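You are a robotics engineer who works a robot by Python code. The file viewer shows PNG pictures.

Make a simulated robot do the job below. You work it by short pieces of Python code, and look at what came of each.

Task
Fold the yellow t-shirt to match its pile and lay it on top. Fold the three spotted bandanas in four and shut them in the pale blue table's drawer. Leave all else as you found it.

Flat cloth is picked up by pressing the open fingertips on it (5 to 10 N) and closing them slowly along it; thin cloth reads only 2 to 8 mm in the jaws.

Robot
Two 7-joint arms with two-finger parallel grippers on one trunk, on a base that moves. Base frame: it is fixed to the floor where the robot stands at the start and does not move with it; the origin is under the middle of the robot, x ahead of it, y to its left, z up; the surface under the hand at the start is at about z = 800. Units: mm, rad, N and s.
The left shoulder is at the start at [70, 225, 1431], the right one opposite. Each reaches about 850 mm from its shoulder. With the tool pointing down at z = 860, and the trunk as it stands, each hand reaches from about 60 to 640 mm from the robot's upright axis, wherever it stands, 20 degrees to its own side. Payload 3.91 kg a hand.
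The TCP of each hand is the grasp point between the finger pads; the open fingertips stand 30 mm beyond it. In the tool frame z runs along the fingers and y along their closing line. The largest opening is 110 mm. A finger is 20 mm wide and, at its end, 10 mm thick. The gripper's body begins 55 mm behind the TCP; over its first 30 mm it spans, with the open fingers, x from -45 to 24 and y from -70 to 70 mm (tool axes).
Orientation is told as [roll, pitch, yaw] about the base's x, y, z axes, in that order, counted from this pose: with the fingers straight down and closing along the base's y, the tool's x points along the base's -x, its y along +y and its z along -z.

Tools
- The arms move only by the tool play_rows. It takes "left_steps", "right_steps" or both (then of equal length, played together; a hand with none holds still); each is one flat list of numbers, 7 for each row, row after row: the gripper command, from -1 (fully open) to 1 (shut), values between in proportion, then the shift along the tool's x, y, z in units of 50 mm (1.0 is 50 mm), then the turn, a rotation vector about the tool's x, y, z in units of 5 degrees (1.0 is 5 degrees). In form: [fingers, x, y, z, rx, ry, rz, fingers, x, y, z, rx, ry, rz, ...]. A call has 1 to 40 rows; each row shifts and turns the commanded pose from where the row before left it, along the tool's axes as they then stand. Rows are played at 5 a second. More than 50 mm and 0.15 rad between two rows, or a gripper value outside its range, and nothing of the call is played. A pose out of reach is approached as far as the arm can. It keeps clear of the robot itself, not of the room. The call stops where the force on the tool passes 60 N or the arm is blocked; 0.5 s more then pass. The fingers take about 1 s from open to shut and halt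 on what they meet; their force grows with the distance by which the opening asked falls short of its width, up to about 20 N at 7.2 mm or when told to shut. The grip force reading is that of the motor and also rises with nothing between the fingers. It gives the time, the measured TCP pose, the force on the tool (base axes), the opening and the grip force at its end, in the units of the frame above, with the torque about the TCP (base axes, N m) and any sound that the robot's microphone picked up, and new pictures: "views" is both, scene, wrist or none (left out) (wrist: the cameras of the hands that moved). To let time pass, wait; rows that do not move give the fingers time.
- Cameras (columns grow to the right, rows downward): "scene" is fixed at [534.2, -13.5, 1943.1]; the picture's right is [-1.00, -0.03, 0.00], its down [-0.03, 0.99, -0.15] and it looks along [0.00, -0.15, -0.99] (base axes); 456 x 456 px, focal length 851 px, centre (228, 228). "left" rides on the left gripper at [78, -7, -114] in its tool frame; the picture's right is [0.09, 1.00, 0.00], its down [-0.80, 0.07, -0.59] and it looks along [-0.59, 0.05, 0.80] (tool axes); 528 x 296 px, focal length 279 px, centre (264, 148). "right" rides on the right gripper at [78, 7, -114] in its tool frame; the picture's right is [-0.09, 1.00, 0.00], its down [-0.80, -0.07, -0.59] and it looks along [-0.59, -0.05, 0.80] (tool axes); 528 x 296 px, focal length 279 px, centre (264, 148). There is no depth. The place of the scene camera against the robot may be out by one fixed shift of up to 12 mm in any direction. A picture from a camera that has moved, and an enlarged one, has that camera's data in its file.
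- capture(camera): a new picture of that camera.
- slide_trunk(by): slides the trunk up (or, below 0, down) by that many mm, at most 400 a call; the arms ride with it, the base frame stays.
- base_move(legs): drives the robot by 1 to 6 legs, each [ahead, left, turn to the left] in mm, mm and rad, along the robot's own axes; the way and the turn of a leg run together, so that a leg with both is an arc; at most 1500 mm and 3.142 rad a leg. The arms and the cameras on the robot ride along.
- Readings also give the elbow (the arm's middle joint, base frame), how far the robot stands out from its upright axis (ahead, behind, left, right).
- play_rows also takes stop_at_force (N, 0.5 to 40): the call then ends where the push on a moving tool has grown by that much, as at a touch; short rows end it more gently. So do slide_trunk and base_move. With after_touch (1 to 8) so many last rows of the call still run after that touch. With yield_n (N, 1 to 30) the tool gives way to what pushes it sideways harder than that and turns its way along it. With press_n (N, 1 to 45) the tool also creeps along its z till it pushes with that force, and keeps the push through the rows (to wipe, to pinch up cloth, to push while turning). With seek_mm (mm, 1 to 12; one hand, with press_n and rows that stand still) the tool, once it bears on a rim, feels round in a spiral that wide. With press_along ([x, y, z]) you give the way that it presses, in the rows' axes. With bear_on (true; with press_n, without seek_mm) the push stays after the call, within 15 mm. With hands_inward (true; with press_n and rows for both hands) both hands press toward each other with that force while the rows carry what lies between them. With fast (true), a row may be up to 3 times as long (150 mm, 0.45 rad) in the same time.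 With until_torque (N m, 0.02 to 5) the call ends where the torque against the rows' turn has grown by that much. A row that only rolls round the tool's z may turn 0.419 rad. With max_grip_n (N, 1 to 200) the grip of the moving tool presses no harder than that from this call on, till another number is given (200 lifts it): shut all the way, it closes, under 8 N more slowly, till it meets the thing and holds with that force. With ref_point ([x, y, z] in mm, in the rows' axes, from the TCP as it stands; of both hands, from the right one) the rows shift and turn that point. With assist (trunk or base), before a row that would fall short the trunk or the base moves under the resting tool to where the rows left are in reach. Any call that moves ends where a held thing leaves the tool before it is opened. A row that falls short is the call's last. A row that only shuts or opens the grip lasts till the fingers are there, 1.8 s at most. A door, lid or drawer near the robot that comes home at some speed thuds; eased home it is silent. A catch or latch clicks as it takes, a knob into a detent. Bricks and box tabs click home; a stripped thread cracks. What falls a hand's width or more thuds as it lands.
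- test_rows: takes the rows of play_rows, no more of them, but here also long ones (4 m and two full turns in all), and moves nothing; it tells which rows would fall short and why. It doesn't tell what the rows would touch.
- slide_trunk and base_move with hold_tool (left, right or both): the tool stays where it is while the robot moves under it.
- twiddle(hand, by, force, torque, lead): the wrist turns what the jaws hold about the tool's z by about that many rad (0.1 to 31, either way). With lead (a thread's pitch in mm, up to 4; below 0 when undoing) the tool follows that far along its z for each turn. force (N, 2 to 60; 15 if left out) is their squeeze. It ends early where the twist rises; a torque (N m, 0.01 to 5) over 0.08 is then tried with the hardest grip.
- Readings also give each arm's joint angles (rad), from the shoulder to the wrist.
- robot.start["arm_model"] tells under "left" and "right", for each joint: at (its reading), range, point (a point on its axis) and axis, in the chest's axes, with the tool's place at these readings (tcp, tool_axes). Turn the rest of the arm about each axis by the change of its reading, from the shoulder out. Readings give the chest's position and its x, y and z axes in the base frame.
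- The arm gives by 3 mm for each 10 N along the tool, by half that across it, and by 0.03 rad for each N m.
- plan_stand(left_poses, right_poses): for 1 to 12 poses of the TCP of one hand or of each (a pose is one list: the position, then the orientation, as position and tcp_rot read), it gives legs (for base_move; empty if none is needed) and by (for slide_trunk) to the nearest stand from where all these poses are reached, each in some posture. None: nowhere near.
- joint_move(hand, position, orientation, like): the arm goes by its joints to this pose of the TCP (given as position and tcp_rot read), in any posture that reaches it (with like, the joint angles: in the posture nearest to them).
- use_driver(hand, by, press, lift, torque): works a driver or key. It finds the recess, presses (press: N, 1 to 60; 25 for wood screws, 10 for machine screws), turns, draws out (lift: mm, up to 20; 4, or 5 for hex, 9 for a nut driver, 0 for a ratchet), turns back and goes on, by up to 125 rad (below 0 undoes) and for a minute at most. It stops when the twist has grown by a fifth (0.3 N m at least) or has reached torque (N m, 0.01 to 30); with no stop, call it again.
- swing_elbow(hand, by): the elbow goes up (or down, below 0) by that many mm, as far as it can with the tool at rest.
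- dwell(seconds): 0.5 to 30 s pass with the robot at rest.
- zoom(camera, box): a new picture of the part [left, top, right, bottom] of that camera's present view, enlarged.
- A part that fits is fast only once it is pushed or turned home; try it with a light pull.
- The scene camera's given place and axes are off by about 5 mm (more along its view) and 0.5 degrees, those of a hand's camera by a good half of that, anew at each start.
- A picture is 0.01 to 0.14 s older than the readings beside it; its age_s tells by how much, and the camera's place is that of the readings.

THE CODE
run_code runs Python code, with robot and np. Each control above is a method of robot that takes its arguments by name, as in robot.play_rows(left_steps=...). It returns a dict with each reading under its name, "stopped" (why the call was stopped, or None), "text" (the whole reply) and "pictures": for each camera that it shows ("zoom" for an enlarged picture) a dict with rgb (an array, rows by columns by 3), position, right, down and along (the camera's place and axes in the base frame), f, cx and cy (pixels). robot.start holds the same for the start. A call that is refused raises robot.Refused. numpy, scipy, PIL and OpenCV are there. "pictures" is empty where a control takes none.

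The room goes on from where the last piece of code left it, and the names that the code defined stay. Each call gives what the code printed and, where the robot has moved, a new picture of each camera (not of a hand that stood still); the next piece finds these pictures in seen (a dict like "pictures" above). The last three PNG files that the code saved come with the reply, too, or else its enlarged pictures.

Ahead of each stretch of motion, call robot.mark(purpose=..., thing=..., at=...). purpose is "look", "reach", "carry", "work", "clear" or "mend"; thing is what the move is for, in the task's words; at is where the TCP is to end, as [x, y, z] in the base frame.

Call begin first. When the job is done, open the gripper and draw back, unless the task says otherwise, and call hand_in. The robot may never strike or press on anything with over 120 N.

Request:
begin()

```text
The code runs in /workdir/runs/start0.
t: 0.0
left_position: [443.7, 14.1, 1012.1]
left_tcp_rot: [0.0, 0.0, 0.002]
left_ft_force: [0.0, 0.0, 0.0]
left_moment: [0.0, 0.0, 0.0]
left_finger_gap: 109.9
left_grasp_force: 0.1
left_joint angles: [0.15, -0.08, -0.515, 1.639, 0.016, -1.805, 0.506]
left_elbow: [132.0, 191.0, 1138.0]
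right_position: [467.7, -409.3, 966.9]
right_tcp_rot: [0.0, 0.0, 0.0]
right_ft_force: [0.0, 0.0, 0.0]
right_moment: [0.0, 0.0, 0.0]
right_finger_gap: 109.9
right_grasp_force: 0.1
right_joint angles: [0.168, 0.077, 0.429, 1.497, -0.002, -1.679, -0.435]
right_elbow: [138.0, -256.0, 1139.0]
trunk travel left (down, up): [-926.0, 14.0]
robot x, y, heading: [0.6, 1.4, -0.002]
stands out: [520.0, 260.0, 280.0, 480.0]
chest position: [4.7, -1.8, 1430.5]
chest axes: [[1.0, 0.0, -0.0033], [0.0, 1.0, 0.0013], [0.0033, -0.0013, 1.0]]
at 0 s; pictures: scene, right, left
```

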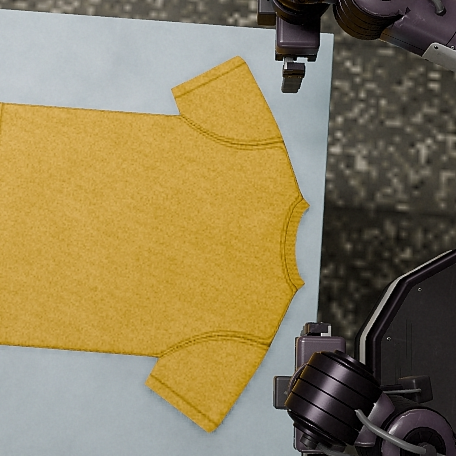

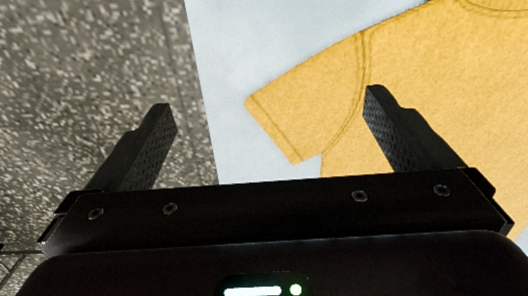

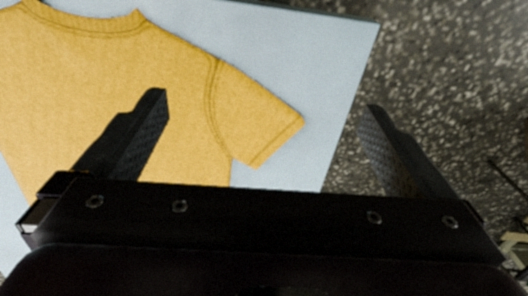

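```python
import json
s=robot.start
for k,v in s.items():
    if k=='pictures':
        for c,p in v.items():
            print(c,{kk:(vv if kk!='rgb' else vv.shape) for kk,vv in p.items()})
    else: print(k,v)
print([m for m in dir(robot) if not m.startswith('_')])
from PIL import Image
for c in ['scene','left','right']:
    im=Image.fromarray(s['pictures'][c]['rgb']); im=im.resize((im.width*2,im.height*2),Image.LANCZOS); im.save(f's0_{c}.png')
```

```text
stopped None
text t: 0.0
left_position: [443.7, 14.1, 1012.1]
left_tcp_rot: [0.0, 0.0, 0.002]
left_ft_force: [0.0, 0.0, 0.0]
left_moment: [0.0, 0.0, 0.0]
left_finger_gap: 109.9
left_grasp_force: 0.1
left_joint angles: [0.15, -0.08, -0.515, 1.639, 0.016, -1.805, 0.506]
left_elbow: [132.0, 191.0, 1138.0]
right_position: [467.7, -409.3, 966.9]
right_tcp_rot: [0.0, 0.0, 0.0]
right_ft_force: [0.0, 0.0, 0.0]
right_moment: [0.0, 0.0, 0.0]
right_finger_gap: 109.9
right_grasp_force: 0.1
right_joint angles: [0.168, 0.077, 0.429, 1.497, -0.002, -1.679, -0.435]
right_elbow: [138.0, -256.0, 1139.0]
trunk travel left (down, up): [-926.0, 14.0]
robot x, y, heading: [0.6, 1.4, -0.002]
stands out: [520.0, 260.0, 280.0, 480.0]
chest position: [4.7, -1.8, 1430.5]
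chest axes: [[1.0, 0.0, -0.0033], [0.0, 1.0, 0.0013], [0.0033, -0.0013, 1.0]]
t 0.0
left_position [443.7, 14.1, 1012.1]
left_tcp_rot [0.0, 0.0, 0.002]
left_ft_force [0.0, 0.0, 0.0]
left_moment [0.0, 0.0, 0.0]
left_finger_gap 109.9
left_grasp_force 0.1
left_joint angles [0.15, -0.08, -0.515, 1.639, 0.016, -1.805, 0.506]
left_elbow [132.0, 191.0, 1138.0]
right_position [467.7, -409.3, 966.9]
right_tcp_rot [0.0, 0.0, 0.0]
right_ft_force [0.0, 0.0, 0.0]
right_moment [0.0, 0.0, 0.0]
right_finger_gap 109.9
right_grasp_force 0.1
right_joint angles [0.168, 0.077, 0.429, 1.497, -0.002, -1.679, -0.435]
right_elbow [138.0, -256.0, 1139.0]
trunk travel left (down, up) [-926.0, 14.0]
robot x, y, heading [0.6, 1.4, -0.002]
stands out [520.0, 260.0, 280.0, 480.0]
chest position [4.7, -1.8, 1430.5]
chest axes [[1.0, 0.0, -0.0033], [0.0, 1.0, 0.0013], [0.0033, -0.0013, 1.0]]
scene {'position': array([ 534.2,  -13.5, 1943.1]), 'right': array([-0.9995, -0.0317,  0.    ]), 'down': array([-0.0313,  0.9882, -0.15  ]), 'along': array([ 0.0048, -0.1499, -0.9887]), 'f': 850.9, 'cx': 228.0, 'cy': 228.0, 'age_s': 0.076, 'rgb': (456, 456, 3)}
right {'position': array([ 389.6, -402.2, 1081.5]), 'right': array([0.0883, 0.9961, 0.0011]), 'down': array([ 0.8008, -0.0716,  0.5947]), 'along': array([ 0.5924, -0.0517, -0.8039]), 'f': 279.0, 'cx': 264.0, 'cy': 148.0, 'age_s': 0.041, 'rgb': (296, 528, 3)}
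left {'position': array([ 365.1,    6.1, 1125.6]), 'right': array([-8.88e-02,  9.96e-01,  4.00e-04]), 'down': array([0.8004, 0.0711, 0.5953]), 'along': array([ 0.5929,  0.0533, -0.8035]), 'f': 279.0, 'cx': 264.0, 'cy': 148.0, 'age_s': 0.04, 'rgb': (296, 528, 3)}
arm_model {'left': {'at': [0.14992, -0.08046, -0.51452, 1.63834, 0.01536, -1.80519, 0.50632], 'range': [[-1.15192, 2.96706], [-0.40143, 2.56563], [-2.56563, 2.56563], [0.03491, 2.51327], [-1.46608, 1.46608], [-2.00713, 2.00713], [-3.00197, 3.00197]], 'point': [[65.3, 156.8, 0.2], [65.3, 226.8, 0.1], [79.0, 219.5, -88.5], [128.0, 192.5, -291.9], [372.2, 52.4, -243.3], [436.0, 17.1, -225.4], [436.3, 17.0, -280.4]], 'axis': [[0.0, -1.0, 0.0013], [0.9883, 0.0002, 0.1525], [-0.152, 0.0817, 0.985], [-0.497, -0.8677, -0.0047], [-0.2094, 0.1146, 0.9711], [-0.484, -0.8751, -0.0011], [-0.0062, 0.0022, 1.0]], 'slides': [False, False, False, False, False, False, False], 'tcp': [437.1, 16.7, -415.4], 'tool_axes': [[-1.0, -0.001, -0.0062], [-0.001, 1.0, -0.0022], [0.0062, -0.0022, -1.0]]}, 'right': {'at': [0.1672, 0.07645, 0.429, 1.49732, -0.00122, -1.67848, -0.43406], 'range': [[-1.15192, 2.96706], [-0.40143, 2.56563], [-2.56563, 2.56563], [0.03491, 2.51327], [-1.46608, 1.46608], [-2.00713, 2.00713], [-3.00197, 3.00197]], 'point': [[65.3, -153.2, 0.6], [65.3, -223.2, 0.7], [80.6, -230.2, -87.7], [133.9, -254.8, -290.3], [392.7, -375.1, -277.9], [460.3, -406.5, -269.4], [460.6, -406.6, -324.4]], 'axis': [[0.0, -1.0, 0.0013], [-0.9855, -0.0002, -0.1696], [0.1691, -0.0776, -0.9825], [-0.4217, -0.9067, -0.001], [0.1032, -0.0469, -0.9935], [-0.4206, -0.9072, -0.0008], [0.0057, -0.0017, -1.0]], 'slides': [False, False, False, False, False, False, False], 'tcp': [461.4, -406.8, -459.4], 'tool_axes': [[-1.0, 0.0001, -0.0057], [0.0001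, 1.0, -0.0017], [0.0057, -0.0017, -1.0]]}}
['Refused', 'start']
at 0 s; pictures: s0_scene.png, s0_left.png, s0_right.png
```

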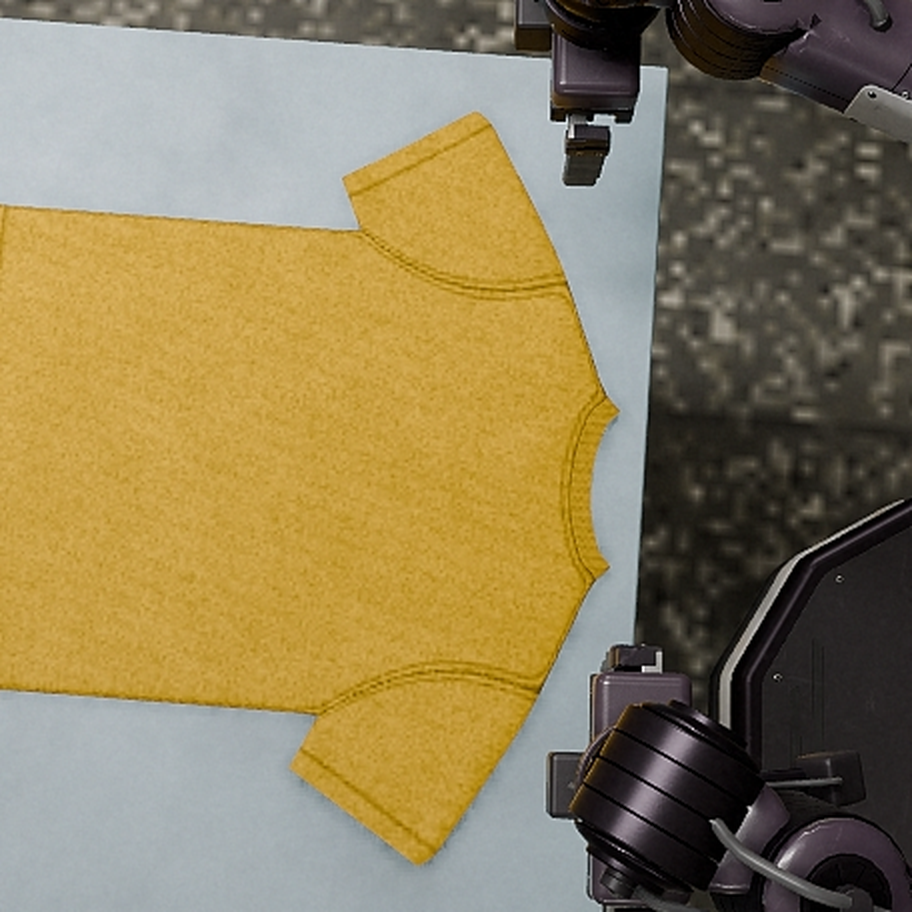

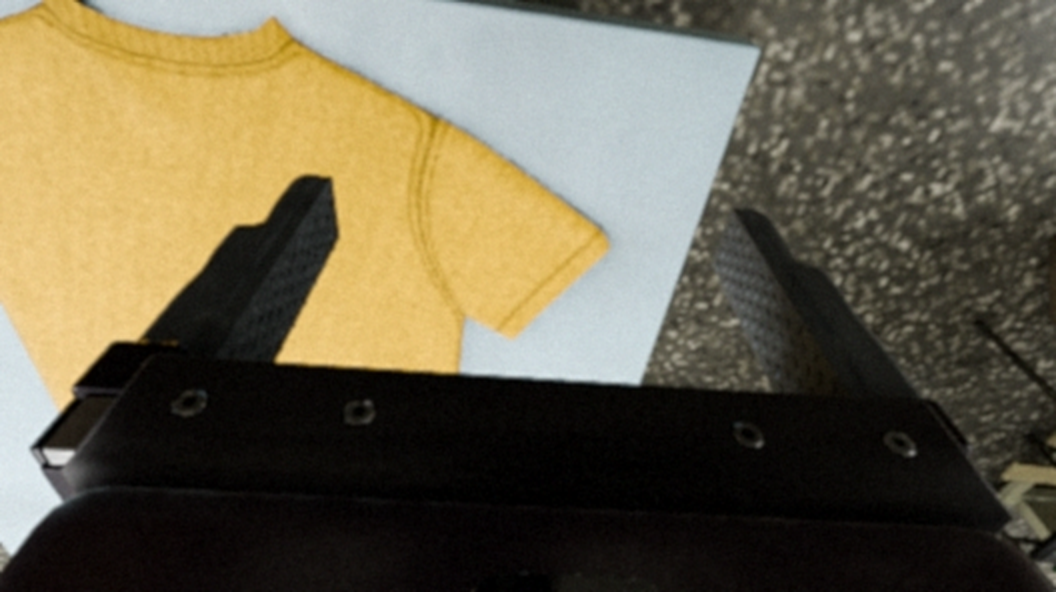

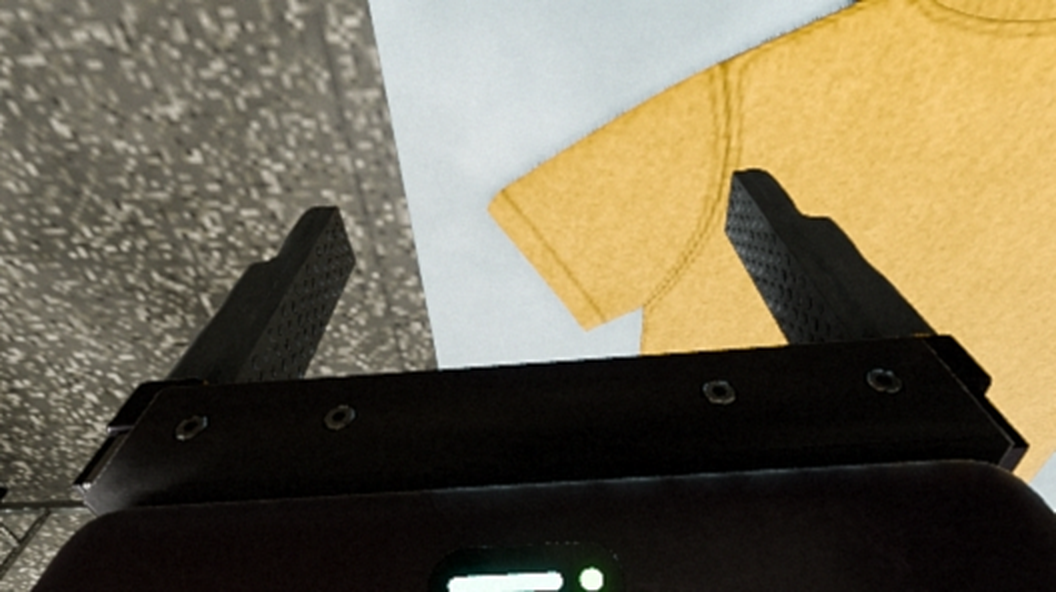

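```python
import time, cv2
from scipy.spatial.transform import Rotation as Rot, Slerp
np.set_printoptions(precision=1,suppress=True,linewidth=160)
def ray(p,u,v):
    d=np.array(p['along'])+(u-p['cx'])/p['f']*np.array(p['right'])+(v-p['cy'])/p['f']*np.array(p['down'])
    return np.array(p['position'],float),d/np.linalg.norm(d)
def onz(p,u,v,z):
    o,d=ray(p,u,v); return o+d*(z-o[2])/d[2]
def proj(p,X):
    d=np.array(X,float)-np.array(p['position']); a=d@np.array(p['along'])
    return np.stack([p['cx']+p['f']*(d@np.array(p['right']))/a,p['cy']+p['f']*(d@np.array(p['down']))/a],-1)
def tri(*obs):
    A=np.zeros((3,3));b=np.zeros(3)
    for p,u,v in obs:
        o,d=ray(p,u,v);M=np.eye(3)-np.outer(d,d);A+=M;b+=M@o
    X=np.linalg.solve(A,b)
    return X,[float(np.linalg.norm(np.cross(X-ray(p,u,v)[0],ray(p,u,v)[1]))) for p,u,v in obs]
def save(p,name,k=2,flip=False):
    im=Image.fromarray(p['rgb']); im=im.resize((int(im.width*k),int(im.height*k)),Image.LANCZOS)
    if flip: im=im.rotate(180)
    im.save(name)
P0=s['pictures']
sc,L,R=P0['scene'],P0['left'],P0['right']
print('sleeve L tip',tri((sc,212.5,432.5),(L,305,121)))
print('sleeve L low',tri((sc,145.5,384),(L,256,169.5)))
print('armpit L',tri((sc,159,357),(L,232,158)))
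print('collar L',tri((sc,304.5,284),(L,137.5,8.5)))
print('sleeve R tip',tri((sc,240,56),(R,244,103)))
print('sleeve R low',tri((sc,171.5,89.5),(R,294.5,165)))
print('armpit R',tri((sc,179,115),(R,321,154)))
for n,(p,u,v) in dict(cornerR=(sc,333.5,34),edgeRfar=(sc,0,9),edgeN=(sc,317.5,320),cornerL=(L,379,22),edgeL=(L,320,191),hemR=(sc,0,103),hemL=(sc,0,345)).items():
    print(n,onz(p,u,v,800))
```

```text
sleeve L tip (array([552.2,  81.3, 803.9]), [3.2609689051415907, 3.2609689051415773])
sleeve L low (array([641.5,  21.9, 807. ]), [3.042909126089366, 3.0429091260893735])
armpit L (array([625.1, -14.3, 804.1]), [3.6189402625892084, 3.618940262589188])
collar L (array([ 433.4, -114.9,  812.6]), [3.0370735964226543, 3.0370735964226983])
sleeve R tip (array([ 531.9, -434.7,  798. ]), [2.962629057432441, 2.9626290574322844])
sleeve R low (array([ 625.5, -381.1,  801.5]), [2.2585908444784093, 2.2585908444782112])
armpit R (array([ 614.2, -346.2,  796.2]), [2.356882748915608, 2.3568827489156026])
cornerR [ 400.1 -467.5  800. ]
edgeRfar [ 871.9 -489.6  800. ]
edgeN [416.2 -66.3 800. ]
cornerL [424.3 137.2 800. ]
edgeL [684.6 127.  800. ]
hemR [ 862.  -352.4  800. ]
hemL [838.1 -19.8 800. ]
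at 0 s; pictures: none, as the robot has not moved
```

```python
R0=np.diag([-1.,1.,-1.])
def RM(rpy): return Rot.from_euler('xyz',rpy).as_matrix()@R0
def RPY(M): return Rot.from_matrix(M@R0.T).as_euler('xyz')
D=np.deg2rad
ST={'last':dict(s),'grip':{'left':-1.,'right':-1.}}
def upd(r):
    if 'left_position' in r or 'right_position' in r:
        ST['last'].update({k:v for k,v in r.items() if k!='pictures'})
    return r
def pose(h): 
    l=ST['last']; return np.array(l[h+'_position'],float),RM(l[h+'_tcp_rot'])
def g_of(mm): return float(np.clip(1-2*mm/110.,-1,1))
def rows_from(h,poses,start=None):
    p,M=start if start is not None else pose(h); out=[]
    for q,N,g in poses:
        d=M.T@(np.array(q)-p)/50.; rv=Rot.from_matrix(M.T@N).as_rotvec()/D(5)
        out+= [float(g)]+[float(x) for x in d]+[float(x) for x in rv]
        p,M=np.array(q,float),N
    return out
def dense(h,wps,blend=40,start=None,g0=None):
    """wps: list of (pos, rot matrix or None, grip or None) -> dense path with rounded corners"""
    p,M=start if start is not None else pose(h); g=ST['grip'][h] if g0 is None else g0
    Ps=[p];Ms=[M];Gs=[g]
    for w in wps:
        Ps.append(np.array(w[0],float)); Ms.append(w[1] if len(w)>1 and w[1] is not None else Ms[-1]); Gs.append(w[2] if len(w)>2 and w[2] is not None else Gs[-1])
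    Ls=[max(np.linalg.norm(Ps[i+1]-Ps[i]),Rot.from_matrix(Ms[i].T@Ms[i+1]).magnitude()*330,1e-3) for i in range(len(wps))]
    S=np.concatenate([[0],np.cumsum(Ls)]); Ps=np.array(Ps); sl=Slerp(S,Rot.from_matrix(np.array(Ms)))
    def lin(x): return np.array([np.interp(x,S,Ps[:,k]) for k in range(3)])
    def f(x):
        x=min(max(x,0),S[-1]); q=lin(x)
        for i in range(1,len(S)-1):
            b=min(blend,Ls[i-1]/2,Ls[i]/2)
            if abs(x-S[i])<b:
                t=(x-S[i]+b)/(2*b); q=(1-t)**2*lin(S[i]-b)+2*t*(1-t)*Ps[i]+t*t*lin(S[i]+b)
        return q,sl(x).as_matrix(),float(np.interp(x,S,Gs))
    return f,S[-1]
def profile(n,ramp=2):
    w=np.array([min(1,(i+1)/(ramp+1),(n-i)/(ramp+1)) for i in range(n)],float); return np.cumsum(w)/w.sum()
def nrows(Lg,v,ramp=2):
    n=1
    while np.diff(np.concatenate([[0],profile(n,ramp)])).max()*Lg>v: n+=1
    return n
def plan(left=None,right=None,v=42,blend=40,n=None,ramp=2):
    fs={h:dense(h,w,blend) for h,w in (('left',left),('right',right)) if w}
    n=n or max(nrows(Lg,v,ramp) for f,Lg in fs.values())
    return {h:[f(Lg*t) for t in profile(n,ramp)] for h,(f,Lg) in fs.items()}
def brief(r,hs=('left','right')):
    print('t',r.get('t'),'stopped:',r.get('stopped'))
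    for h in hs:
        if h+'_position' in r: print(' ',h,np.array(r[h+'_position']),np.round(np.rad2deg(r[h+'_tcp_rot']),1),'F',r[h+'_ft_force'],'gap',r[h+'_finger_gap'],'gf',r[h+'_grasp_force'])
    ex=[l for l in r['text'].split('\n') if not any(l.startswith(k) for k in ('t:','left_','right_','trunk travel','robot x','stands out','chest'))]
    if ex: print('  ',' | '.join(ex))
def play(pl,test=False,quiet=False,**kw):
    st={h+'_steps':rows_from(h,p) for h,p in pl.items()}
    n=len(next(iter(st.values())))//7
    if test:
        r=robot.test_rows(**{k:v[:280] for k,v in st.items()}); print(n,'rows:',r['text']); return r
    for i in range(0,n,40):
        r=upd(robot.play_rows(**{k:v[i*7:(i+40)*7] for k,v in st.items()},**kw))
        for h in pl: ST['grip'][h]=pl[h][min(i+40,n)-1][2]
        if r['stopped']: break
    if not quiet: brief(r,tuple(pl))
    return r
pl=plan(left=[([480,200,1330],RM([0,D(-45),D(28)]))],right=[([480,-330,1330],RM([0,D(-45),D(-28)]))])
r=play(pl,test=True)
```

```text
11 rows: left hand would fall short: row 7, 8, 9, 10 (row 7: joint 6 at its end (1 is at the shoulder); short by 26.0 mm and 0.07 rad; another posture of the arm reaches the last pose; with assist the robot looks for a place from which the rows are in reach)
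right hand would fall short: row 4, 5, 6, 7, 8, 9, 10, 11 (row 4: the arm would meet the robot's body; short by 18.0 mm and 0.052 rad; the last pose is in reach with the trunk moved by -150.0 mm; with assist the robot looks for a place from which the rows are in reach)
at 0 s; pictures: scene
```

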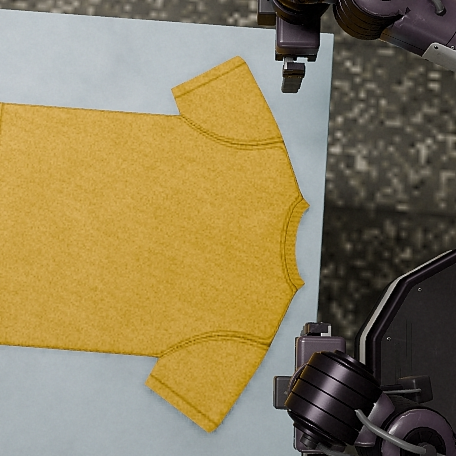

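```python
for x,z,pt in [(600,1250,-45),(620,1200,-45),(650,1300,-48),(560,1150,-45)]:
    pl=plan(left=[([x,330,z],RM([0,D(pt),D(30)]))],right=[([x,-430,z],RM([0,D(pt),D(-30)]))])
    print(x,z,pt); r=play(pl,test=True)
```

```text
600 1250 -45
13 rows: every row is in reach
620 1200 -45
12 rows: every row is in reach
650 1300 -48
14 rows: every row is in reach
560 1150 -45
11 rows: every row is in reach
at 0 s; pictures: scene
```

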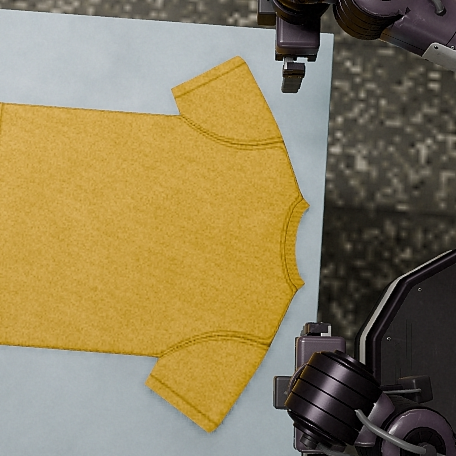

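```python
robot.mark(purpose='look',thing='the pile, the bandanas and the drawer',at=[600,260,1260])
pl=plan(left=[([600,260,1260],RM([0,D(-42),D(28)]))],right=[([600,-430,1260],RM([0,D(-42),D(-28)]))])
r=play(pl,views='both')
V1=r['pictures']
save(V1['left'],'l.png',2.5,True); save(V1['right'],'r.png',2.5,True)
```

```text
t 3.6 stopped: None
  left [ 598.3  260.9 1260.6] [ -0.1 -41.9  28. ] F [-0.3, 0.0, 1.2] gap 109.9 gf 0.1
  right [ 598.4 -429.2 1260.9] [  0.  -41.7 -27.9] F [-0.7, 2.0, -4.9] gap 109.9 gf 0.0
   left joints allow a turn about the tool's z of: [0.349, -3.142] | right joints allow a turn about the tool's z of: [3.84, -4.363]
at 4 s; pictures: scene, right, left, l.png, r.png
```

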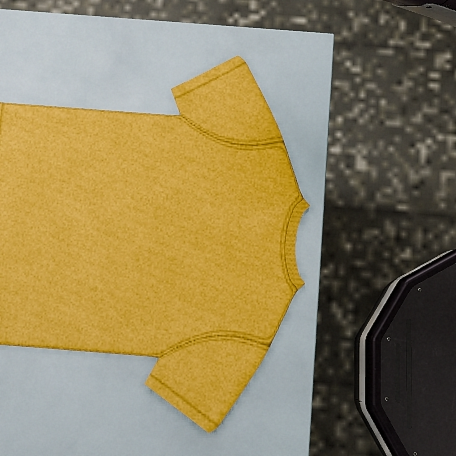

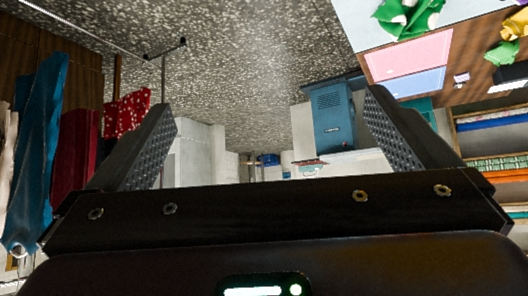

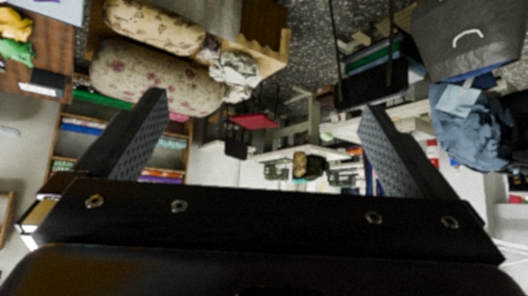

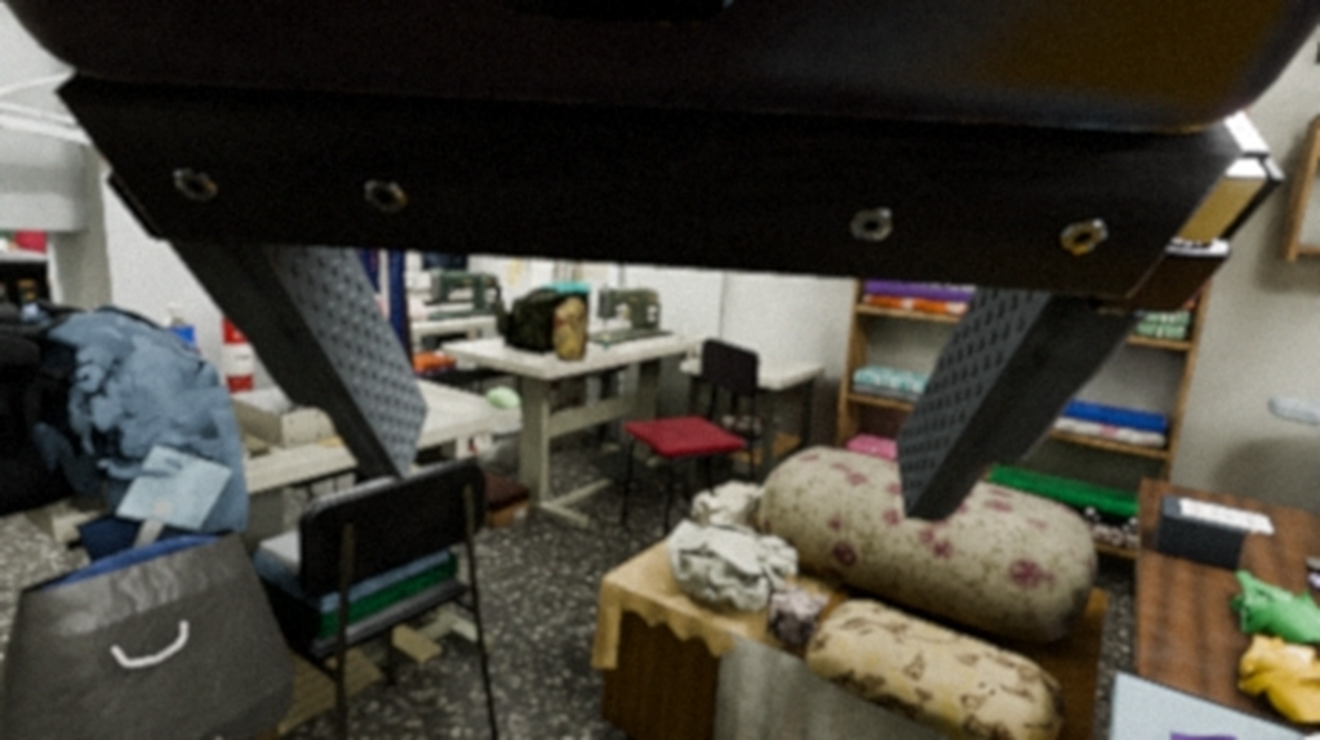

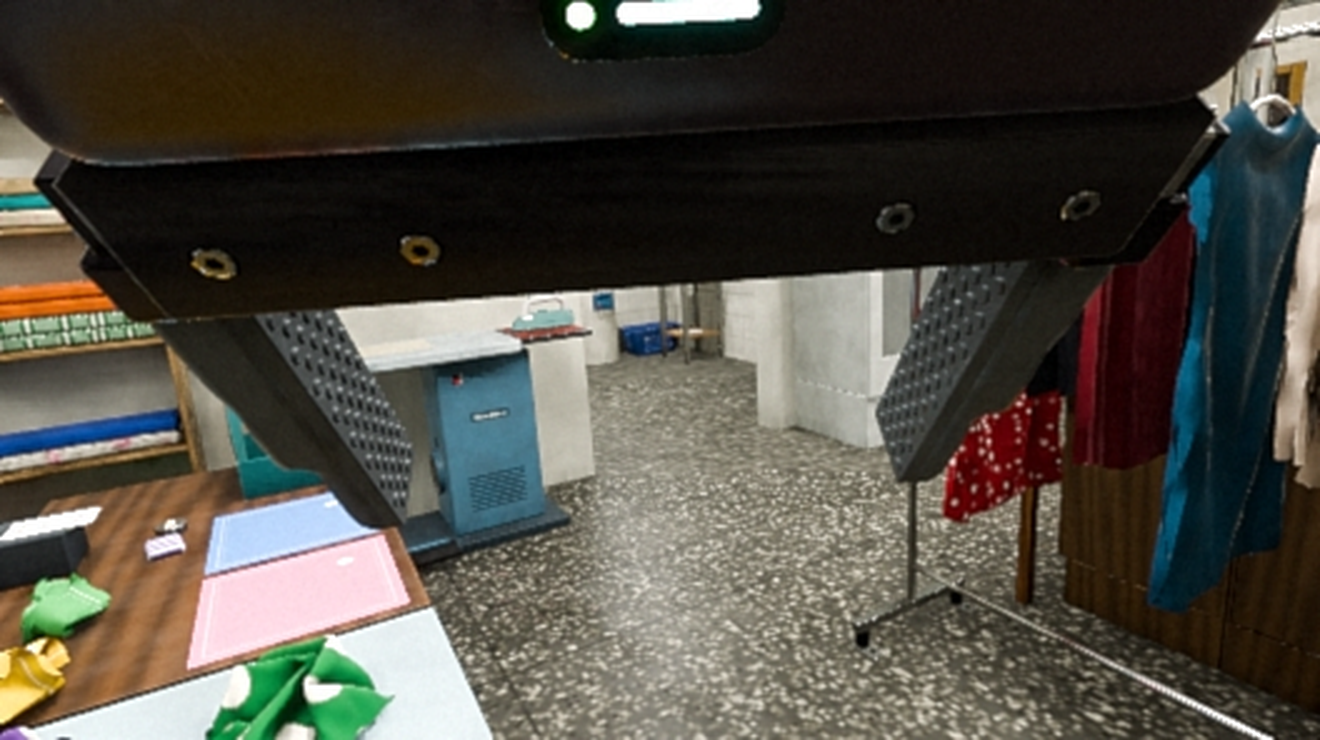

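```python
for x,z,pt in [(660,1280,-20),(680,1250,-20),(680,1250,-24)]:
    pl=plan(left=[([x,120,z],RM([0,D(pt),D(-14)]))],right=[([x,-430,z],RM([0,D(pt),D(14)]))])
    print(x,z,pt); r=play(pl,test=True)
    if 'every row' in r['text']: break
if 'every row' in r['text']:
    robot.mark(purpose='look',thing='the pile and the bandanas',at=[x,120,z])
    r=play(pl,views='both')
    V2=r['pictures']
    save(V2['left'],'l.png',2.5,True); save(V2['right'],'r.png',2.5,True)
```

```text
660 1280 -20
9 rows: left hand would fall short: row 6, 7, 8, 9 (row 6: the arm would meet the robot's body; short by 22.0 mm and 0.122 rad; another posture of the arm reaches the last pose; with assist the robot looks for a place from which the rows are in reach)
680 1250 -20
9 rows: left hand would fall short: row 7, 8, 9 (row 7: the arm would meet the robot's body; short by 12.0 mm and 0.052 rad; another posture of the arm reaches the last pose; with assist the robot looks for a place from which the rows are in reach)
680 1250 -24
9 rows: every row is in reach
t 7.8 stopped: None
  left [ 680.9  120.4 1249.7] [  0.5 -24.3 -14. ] F [-1.0, -1.1, 0.0] gap 109.9 gf 0.0
  right [ 680.6 -430.7 1249.9] [ -0.2 -24.   14. ] F [-0.7, 2.1, -0.9] gap 109.9 gf 0.1
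   left joints allow a turn about the tool's z of: [0.0, -4.189] | right joints allow a turn about the tool's z of: [0.349, -3.665]
at 8 s; pictures: scene, right, left, l.png, r.png
```

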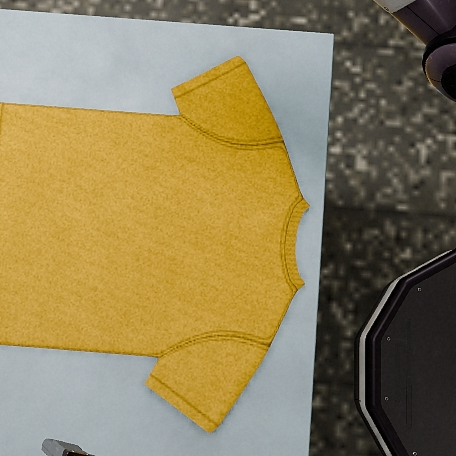

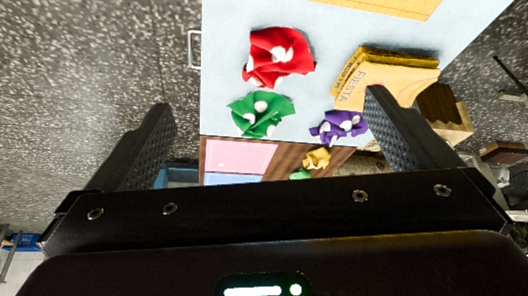

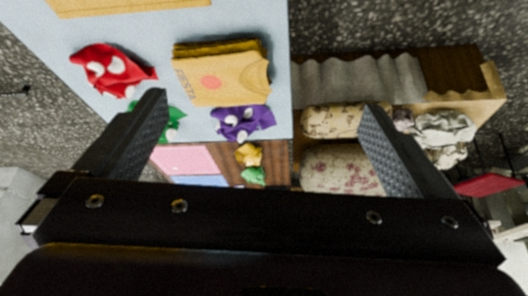

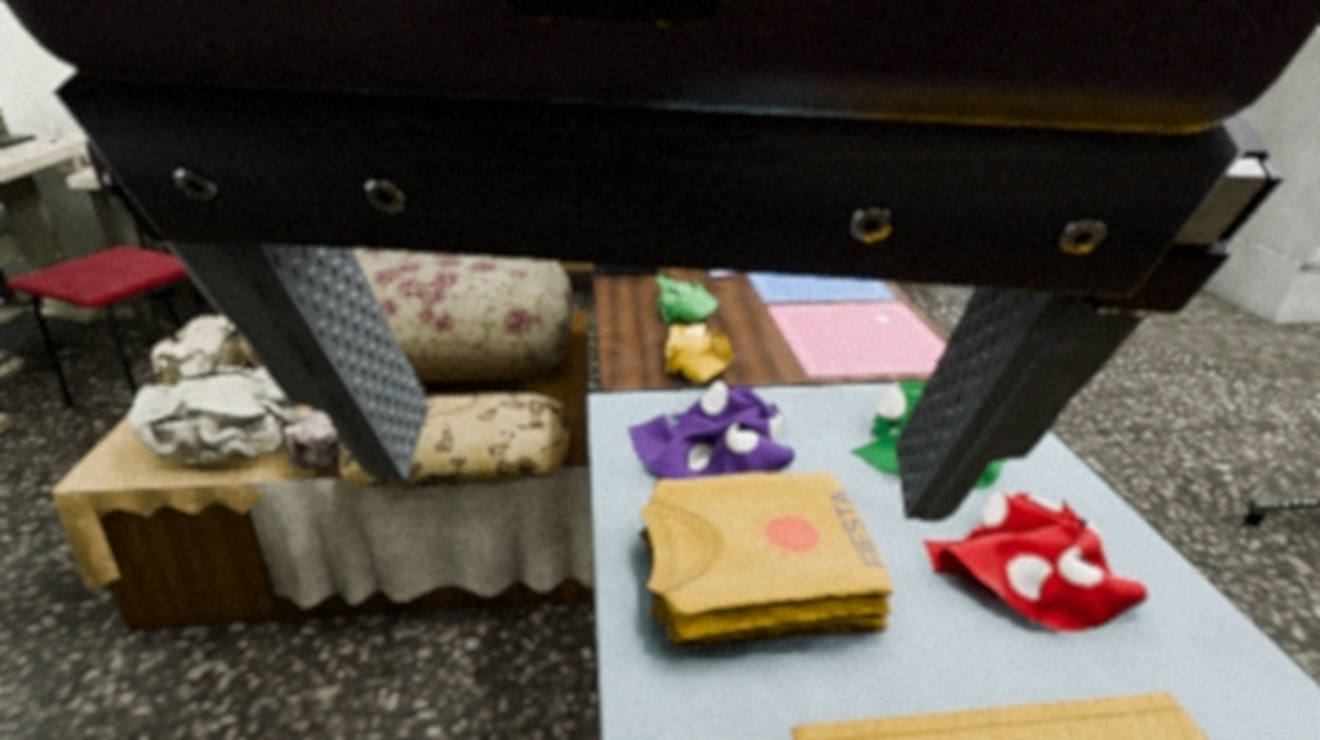

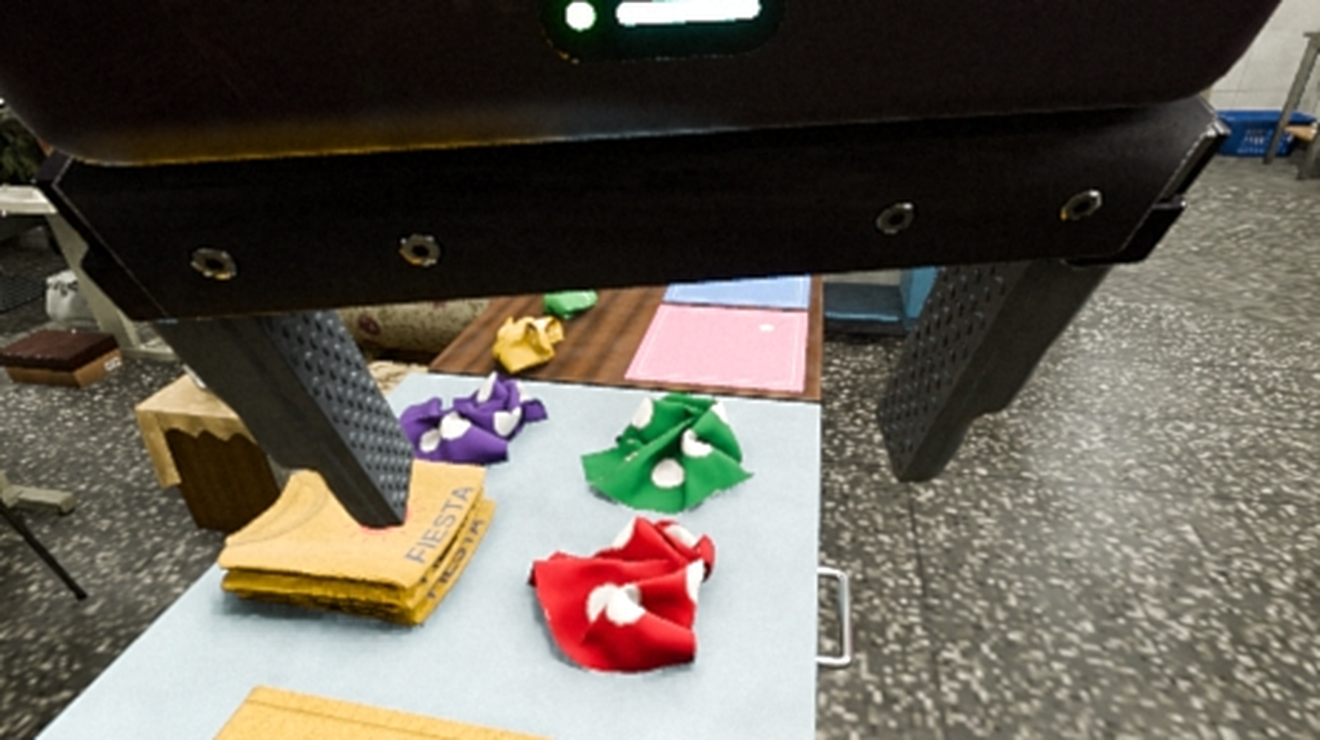

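```python
def zoom(cam,box,name=None,flip=None,k=1):
    z=robot.zoom(camera=cam,box=[int(b) for b in box])['pictures']['zoom']
    if name: save(z,name,k,(cam!='scene') if flip is None else flip)
    return z
zl=zoom('left',[160,25,290,120],'zl.png',k=2)
zr=zoom('right',[320,35,450,120],'zr.png',k=2)
print(zl['rgb'].shape,zl['f'],zl['cx'],zl['cy'],zr['rgb'].shape)
```

```text
(296, 528, 3) 869.4 385.5 383.2 (296, 528, 3)
at 8 s; pictures: zl.png, zr.png
```

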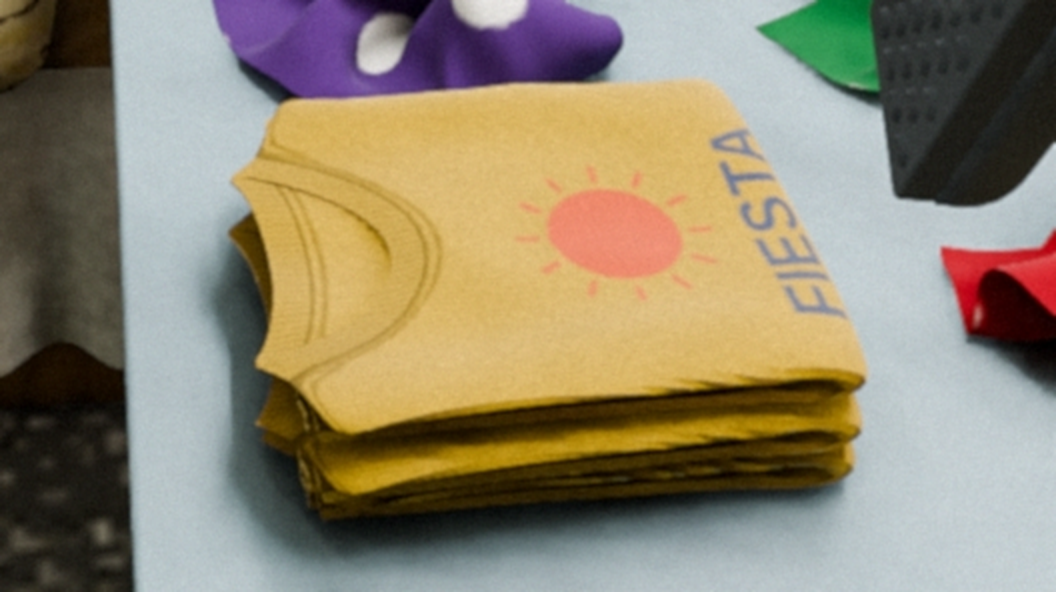

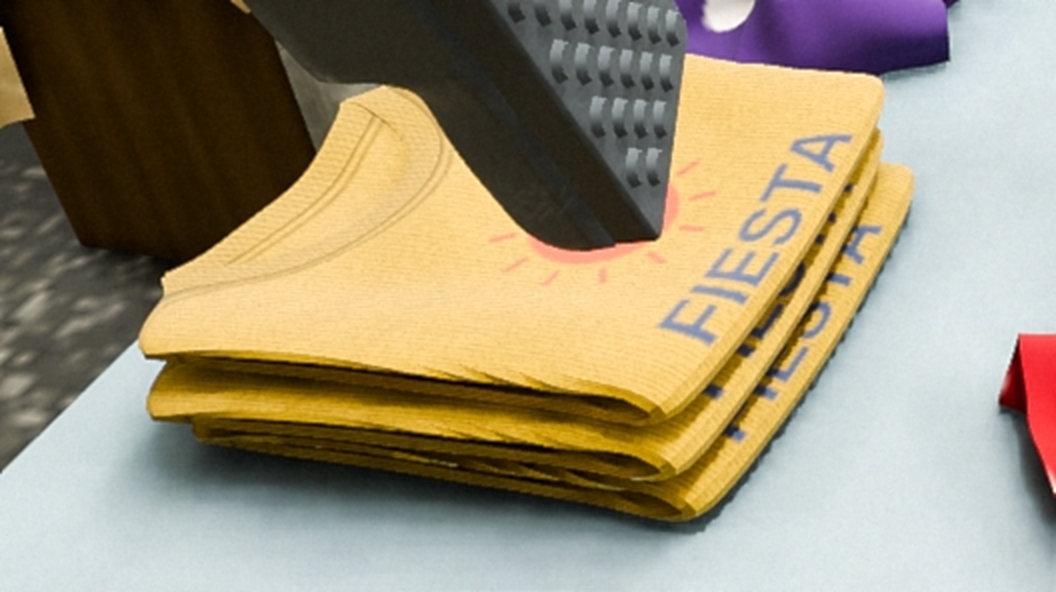

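```python
def fl(p,x,y,k=2): return (p,p['rgb'].shape[1]-x/k,p['rgb'].shape[0]-y/k)
pts={}
for n,a,b in [('nearR',(863,380),(668,415)),('farR',(712,85),(882,85)),('nearL',(340,432),(142,352)),('colN',(257,365),(165,275)),('colF',(233,181),(345,100)),('F',(800,313),(665,325)),('botR',(848,478),(695,518))]:
    X,e=tri(fl(zl,*a),fl(zr,*b)); pts[n]=X; print(n,X,np.round(e,1))
print('farL',onz(*fl(zl,285,101),pts['nearL'][2]))
def ortho(p,x0,x1,y0,y1,z=800,res=1.):
    # top view: up=+x, left=+y
    xs=np.arange(x1,x0,-res); ys=np.arange(y1,y0,-res)
    G=np.stack(list(np.meshgrid(xs,ys,indexing='ij'))+[np.full((len(xs),len(ys)),float(z))],-1)
    uv=proj(p,G).astype(np.float32)-0.5
    return cv2.remap(p['rgb'],uv[...,0],uv[...,1],cv2.INTER_CUBIC)
def grid(im,x0,x1,y0,y1,res=1.,step=100):
    im=im.copy()
    for x in range(int(np.ceil(x0/step))*step,int(x1),step):
        v=int(round((x1-x)/res)); ov=im.copy(); cv2.line(ov,(0,v),(im.shape[1],v),(255,0,0),1); im=cv2.addWeighted(ov,.35,im,.65,0); cv2.putText(im,str(x),(2,v-2),0,.4,(255,0,0),1)
    for y in range(int(np.ceil(y0/step))*step,int(y1),step):
        u=int(round((y1-y)/res)); ov=im.copy(); cv2.line(ov,(u,0),(u,im.shape[0]),(255,0,0),1); im=cv2.addWeighted(ov,.35,im,.65,0); cv2.putText(im,str(y),(u+2,12),0,.4,(255,0,0),1)
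    return im
B=(780,1600,-620,200)
Image.fromarray(grid(ortho(V2['right'],*B),*B)).save('o1.png')
Image.fromarray(grid(ortho(V2['left'],*B),*B)).save('o2.png')
B=(350,900,-520,160)
Image.fromarray(grid(ortho(V2['scene'],*B,res=.6),*B,res=.6,step=50)).save('o3.png')
```

```text
nearR [ 963.4 -144.5  856.4] [0.1 0.1]
farR [1127.9 -151.9  860.9] [1.2 1.2]
nearL [963.9  43.5 858.8] [0.3 0.3]
colN [1001.6   66.1  854.5] [0.8 0.8]
colF [1099.    61.5  855.7] [1.5 1.5]
F [ 991.  -131.2  864.9] [1.4 1.4]
botR [ 959.6 -145.7  812. ] [1.1 1.1]
farL [1140.8   33.5  858.8]
at 8 s; pictures: o1.png, o2.png, o3.png
```

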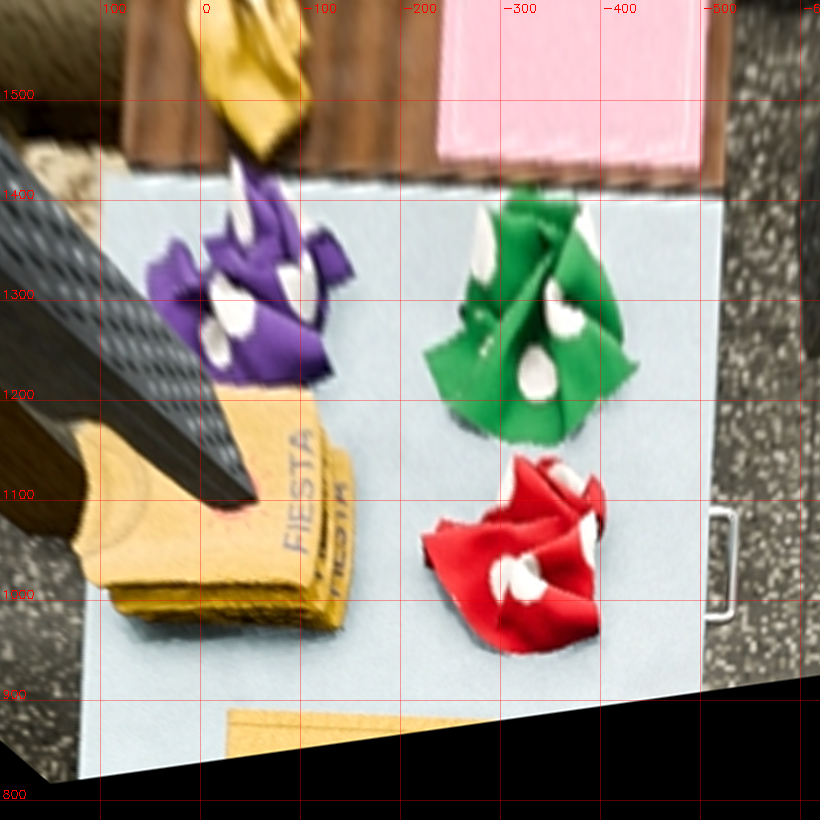

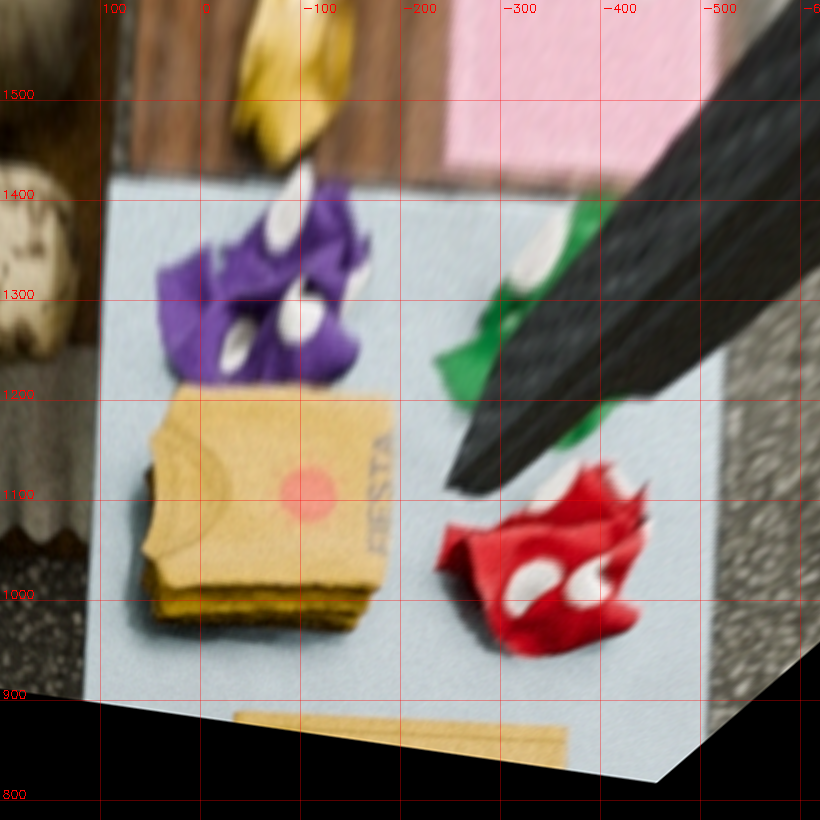

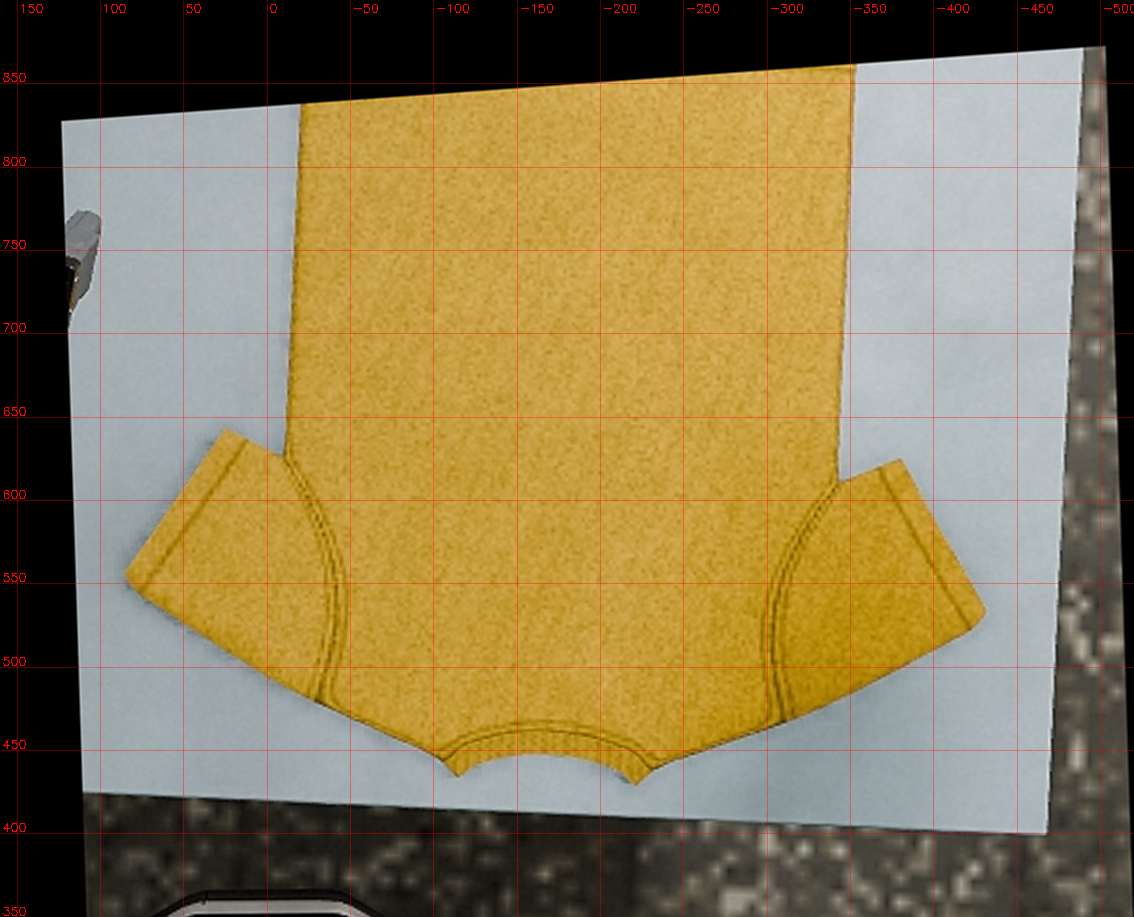

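```python
for n,(p,x,y,z) in dict(rackfoot1=(V1['right'],862,645,0),rackfoot2=(V1['right'],957,603,0),rackbar=(V1['right'],1270,738,80),cab1=(V1['right'],1063,602,0),cab2=(V1['right'],1315,715,0),blue=(V1['right'],570,520,0),
    bench1=(V2['left'],128,628,0),bench2=(V2['left'],590,597,0),chair=(V1['left'],490,735,0),bag=(V1['left'],280,700,0),bag2=(V1['left'],60,738,0)).items():
    print(n,onz(*fl(p,x,y,2.5),z))
B=(-200,2600,-2200,1400)
ims=[ortho(p,*B,z=0,res=5) for p in (V1['right'],V1['left'],V2['right'],V2['left'],P0['right'],P0['left'])]
Image.fromarray(grid(np.maximum(ims[0],ims[1]),*B,res=5,step=200)).save('o1.png')
Image.fromarray(grid(np.concatenate([ims[5][:,:310],ims[4][:,310:]],1),*B,res=5,step=200)).save('o2.png')
# table frame
c1=onz(V2['scene'],333.5,34,800); c2=onz(*fl(V2['right'],820,403,2.5),800); c3=onz(*fl(V2['left'],587,393,2.5),800); c4=onz(L,379,22,800)
print(c1,c2,c3,c4, np.rad2deg(np.arctan2(*(c2-c1)[[1,0]])),np.rad2deg(np.arctan2(*(c3-c4)[[1,0]])))
print('handle',[onz(*fl(V2['right'],x,y,2.5),z) for z in (740,700) for x,y in ((845,572),(847,660))])
```

```text
rackfoot1 [ 1825.4 -1824.4     0. ]
rackfoot2 [ 1802.1 -2248.7     0. ]
rackbar [  961.4 -2189.     80. ]
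cab1 [ 1602.1 -2519.8     0. ]
cab2 [  961.8 -2488.1     0. ]
blue [ 3261.6 -1502.5     0. ]
bench1 [1835.5 1122.6    0. ]
bench2 [1785.7   77.5    0. ]
chair [1615.5 1305.6    0. ]
bag [1386.7 1843.4    0. ]
bag2 [1011.6 2123.6    0. ]
[ 400.1 -467.5  800. ] [1405.7 -522.4  800. ] [1425.    91.9  800. ] [424.3 137.2 800. ] -3.11967859498087 -2.593550787362145
handle [array([1150.7, -545.2,  740. ]), array([1034.6, -539.5,  740. ]), array([1190.9, -551.6,  700. ]), array([1066.8, -545.6,  700. ])]
at 8 s; pictures: o1.png, o2.png
```

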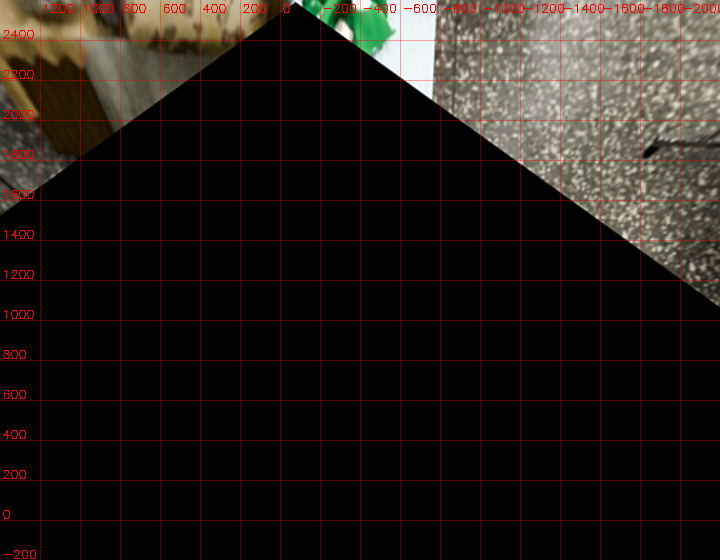

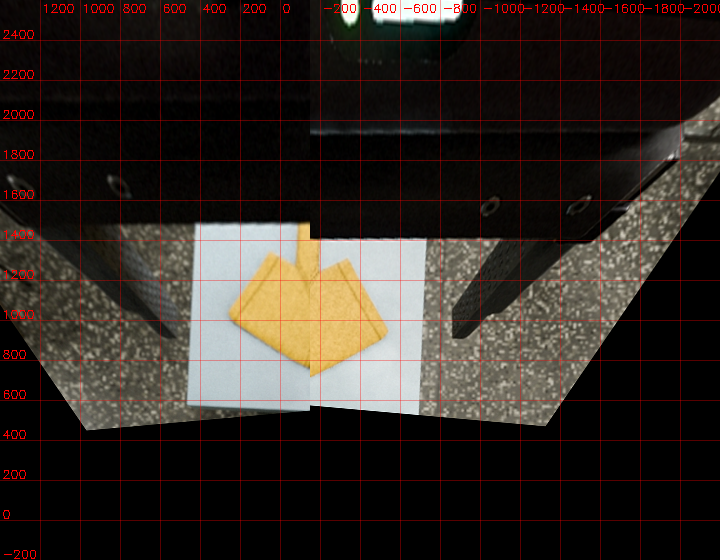

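```python
pl=plan(left=[([470,200,1080],RM([0,D(-20),0]))],right=[([470,-380,1080],RM([0,D(-22),D(-75)]))])
r=play(pl,test=True)
if 'every row' in r['text']:
    robot.mark(purpose='clear',thing='hands drawn in for the drive to the table side',at=[470,-380,1080])
    r=play(pl,views='both'); V3=r['pictures']
    save(V3['right'],'r.png',2,True)
```

```text
15 rows: left hand would fall short: row 1, 2, 3, 4, 5, 6, 7, 8, 9, 10, 11, 12, 13, 14, 15 (row 1: the arm would meet the robot's body; short by 4.0 mm and 0.0 rad; another posture of the arm reaches the last pose; with assist the robot looks for a place from which the rows are in reach)
right hand would fall short: row 6, 7, 8, 9, 10, 11, 12, 13, 14, 15 (row 6: the arm would meet the robot's body; short by 21.0 mm and 0.122 rad; another posture of the arm reaches the last pose; with assist the robot looks for a place from which the rows are in reach)
at 8 s; pictures: scene
```

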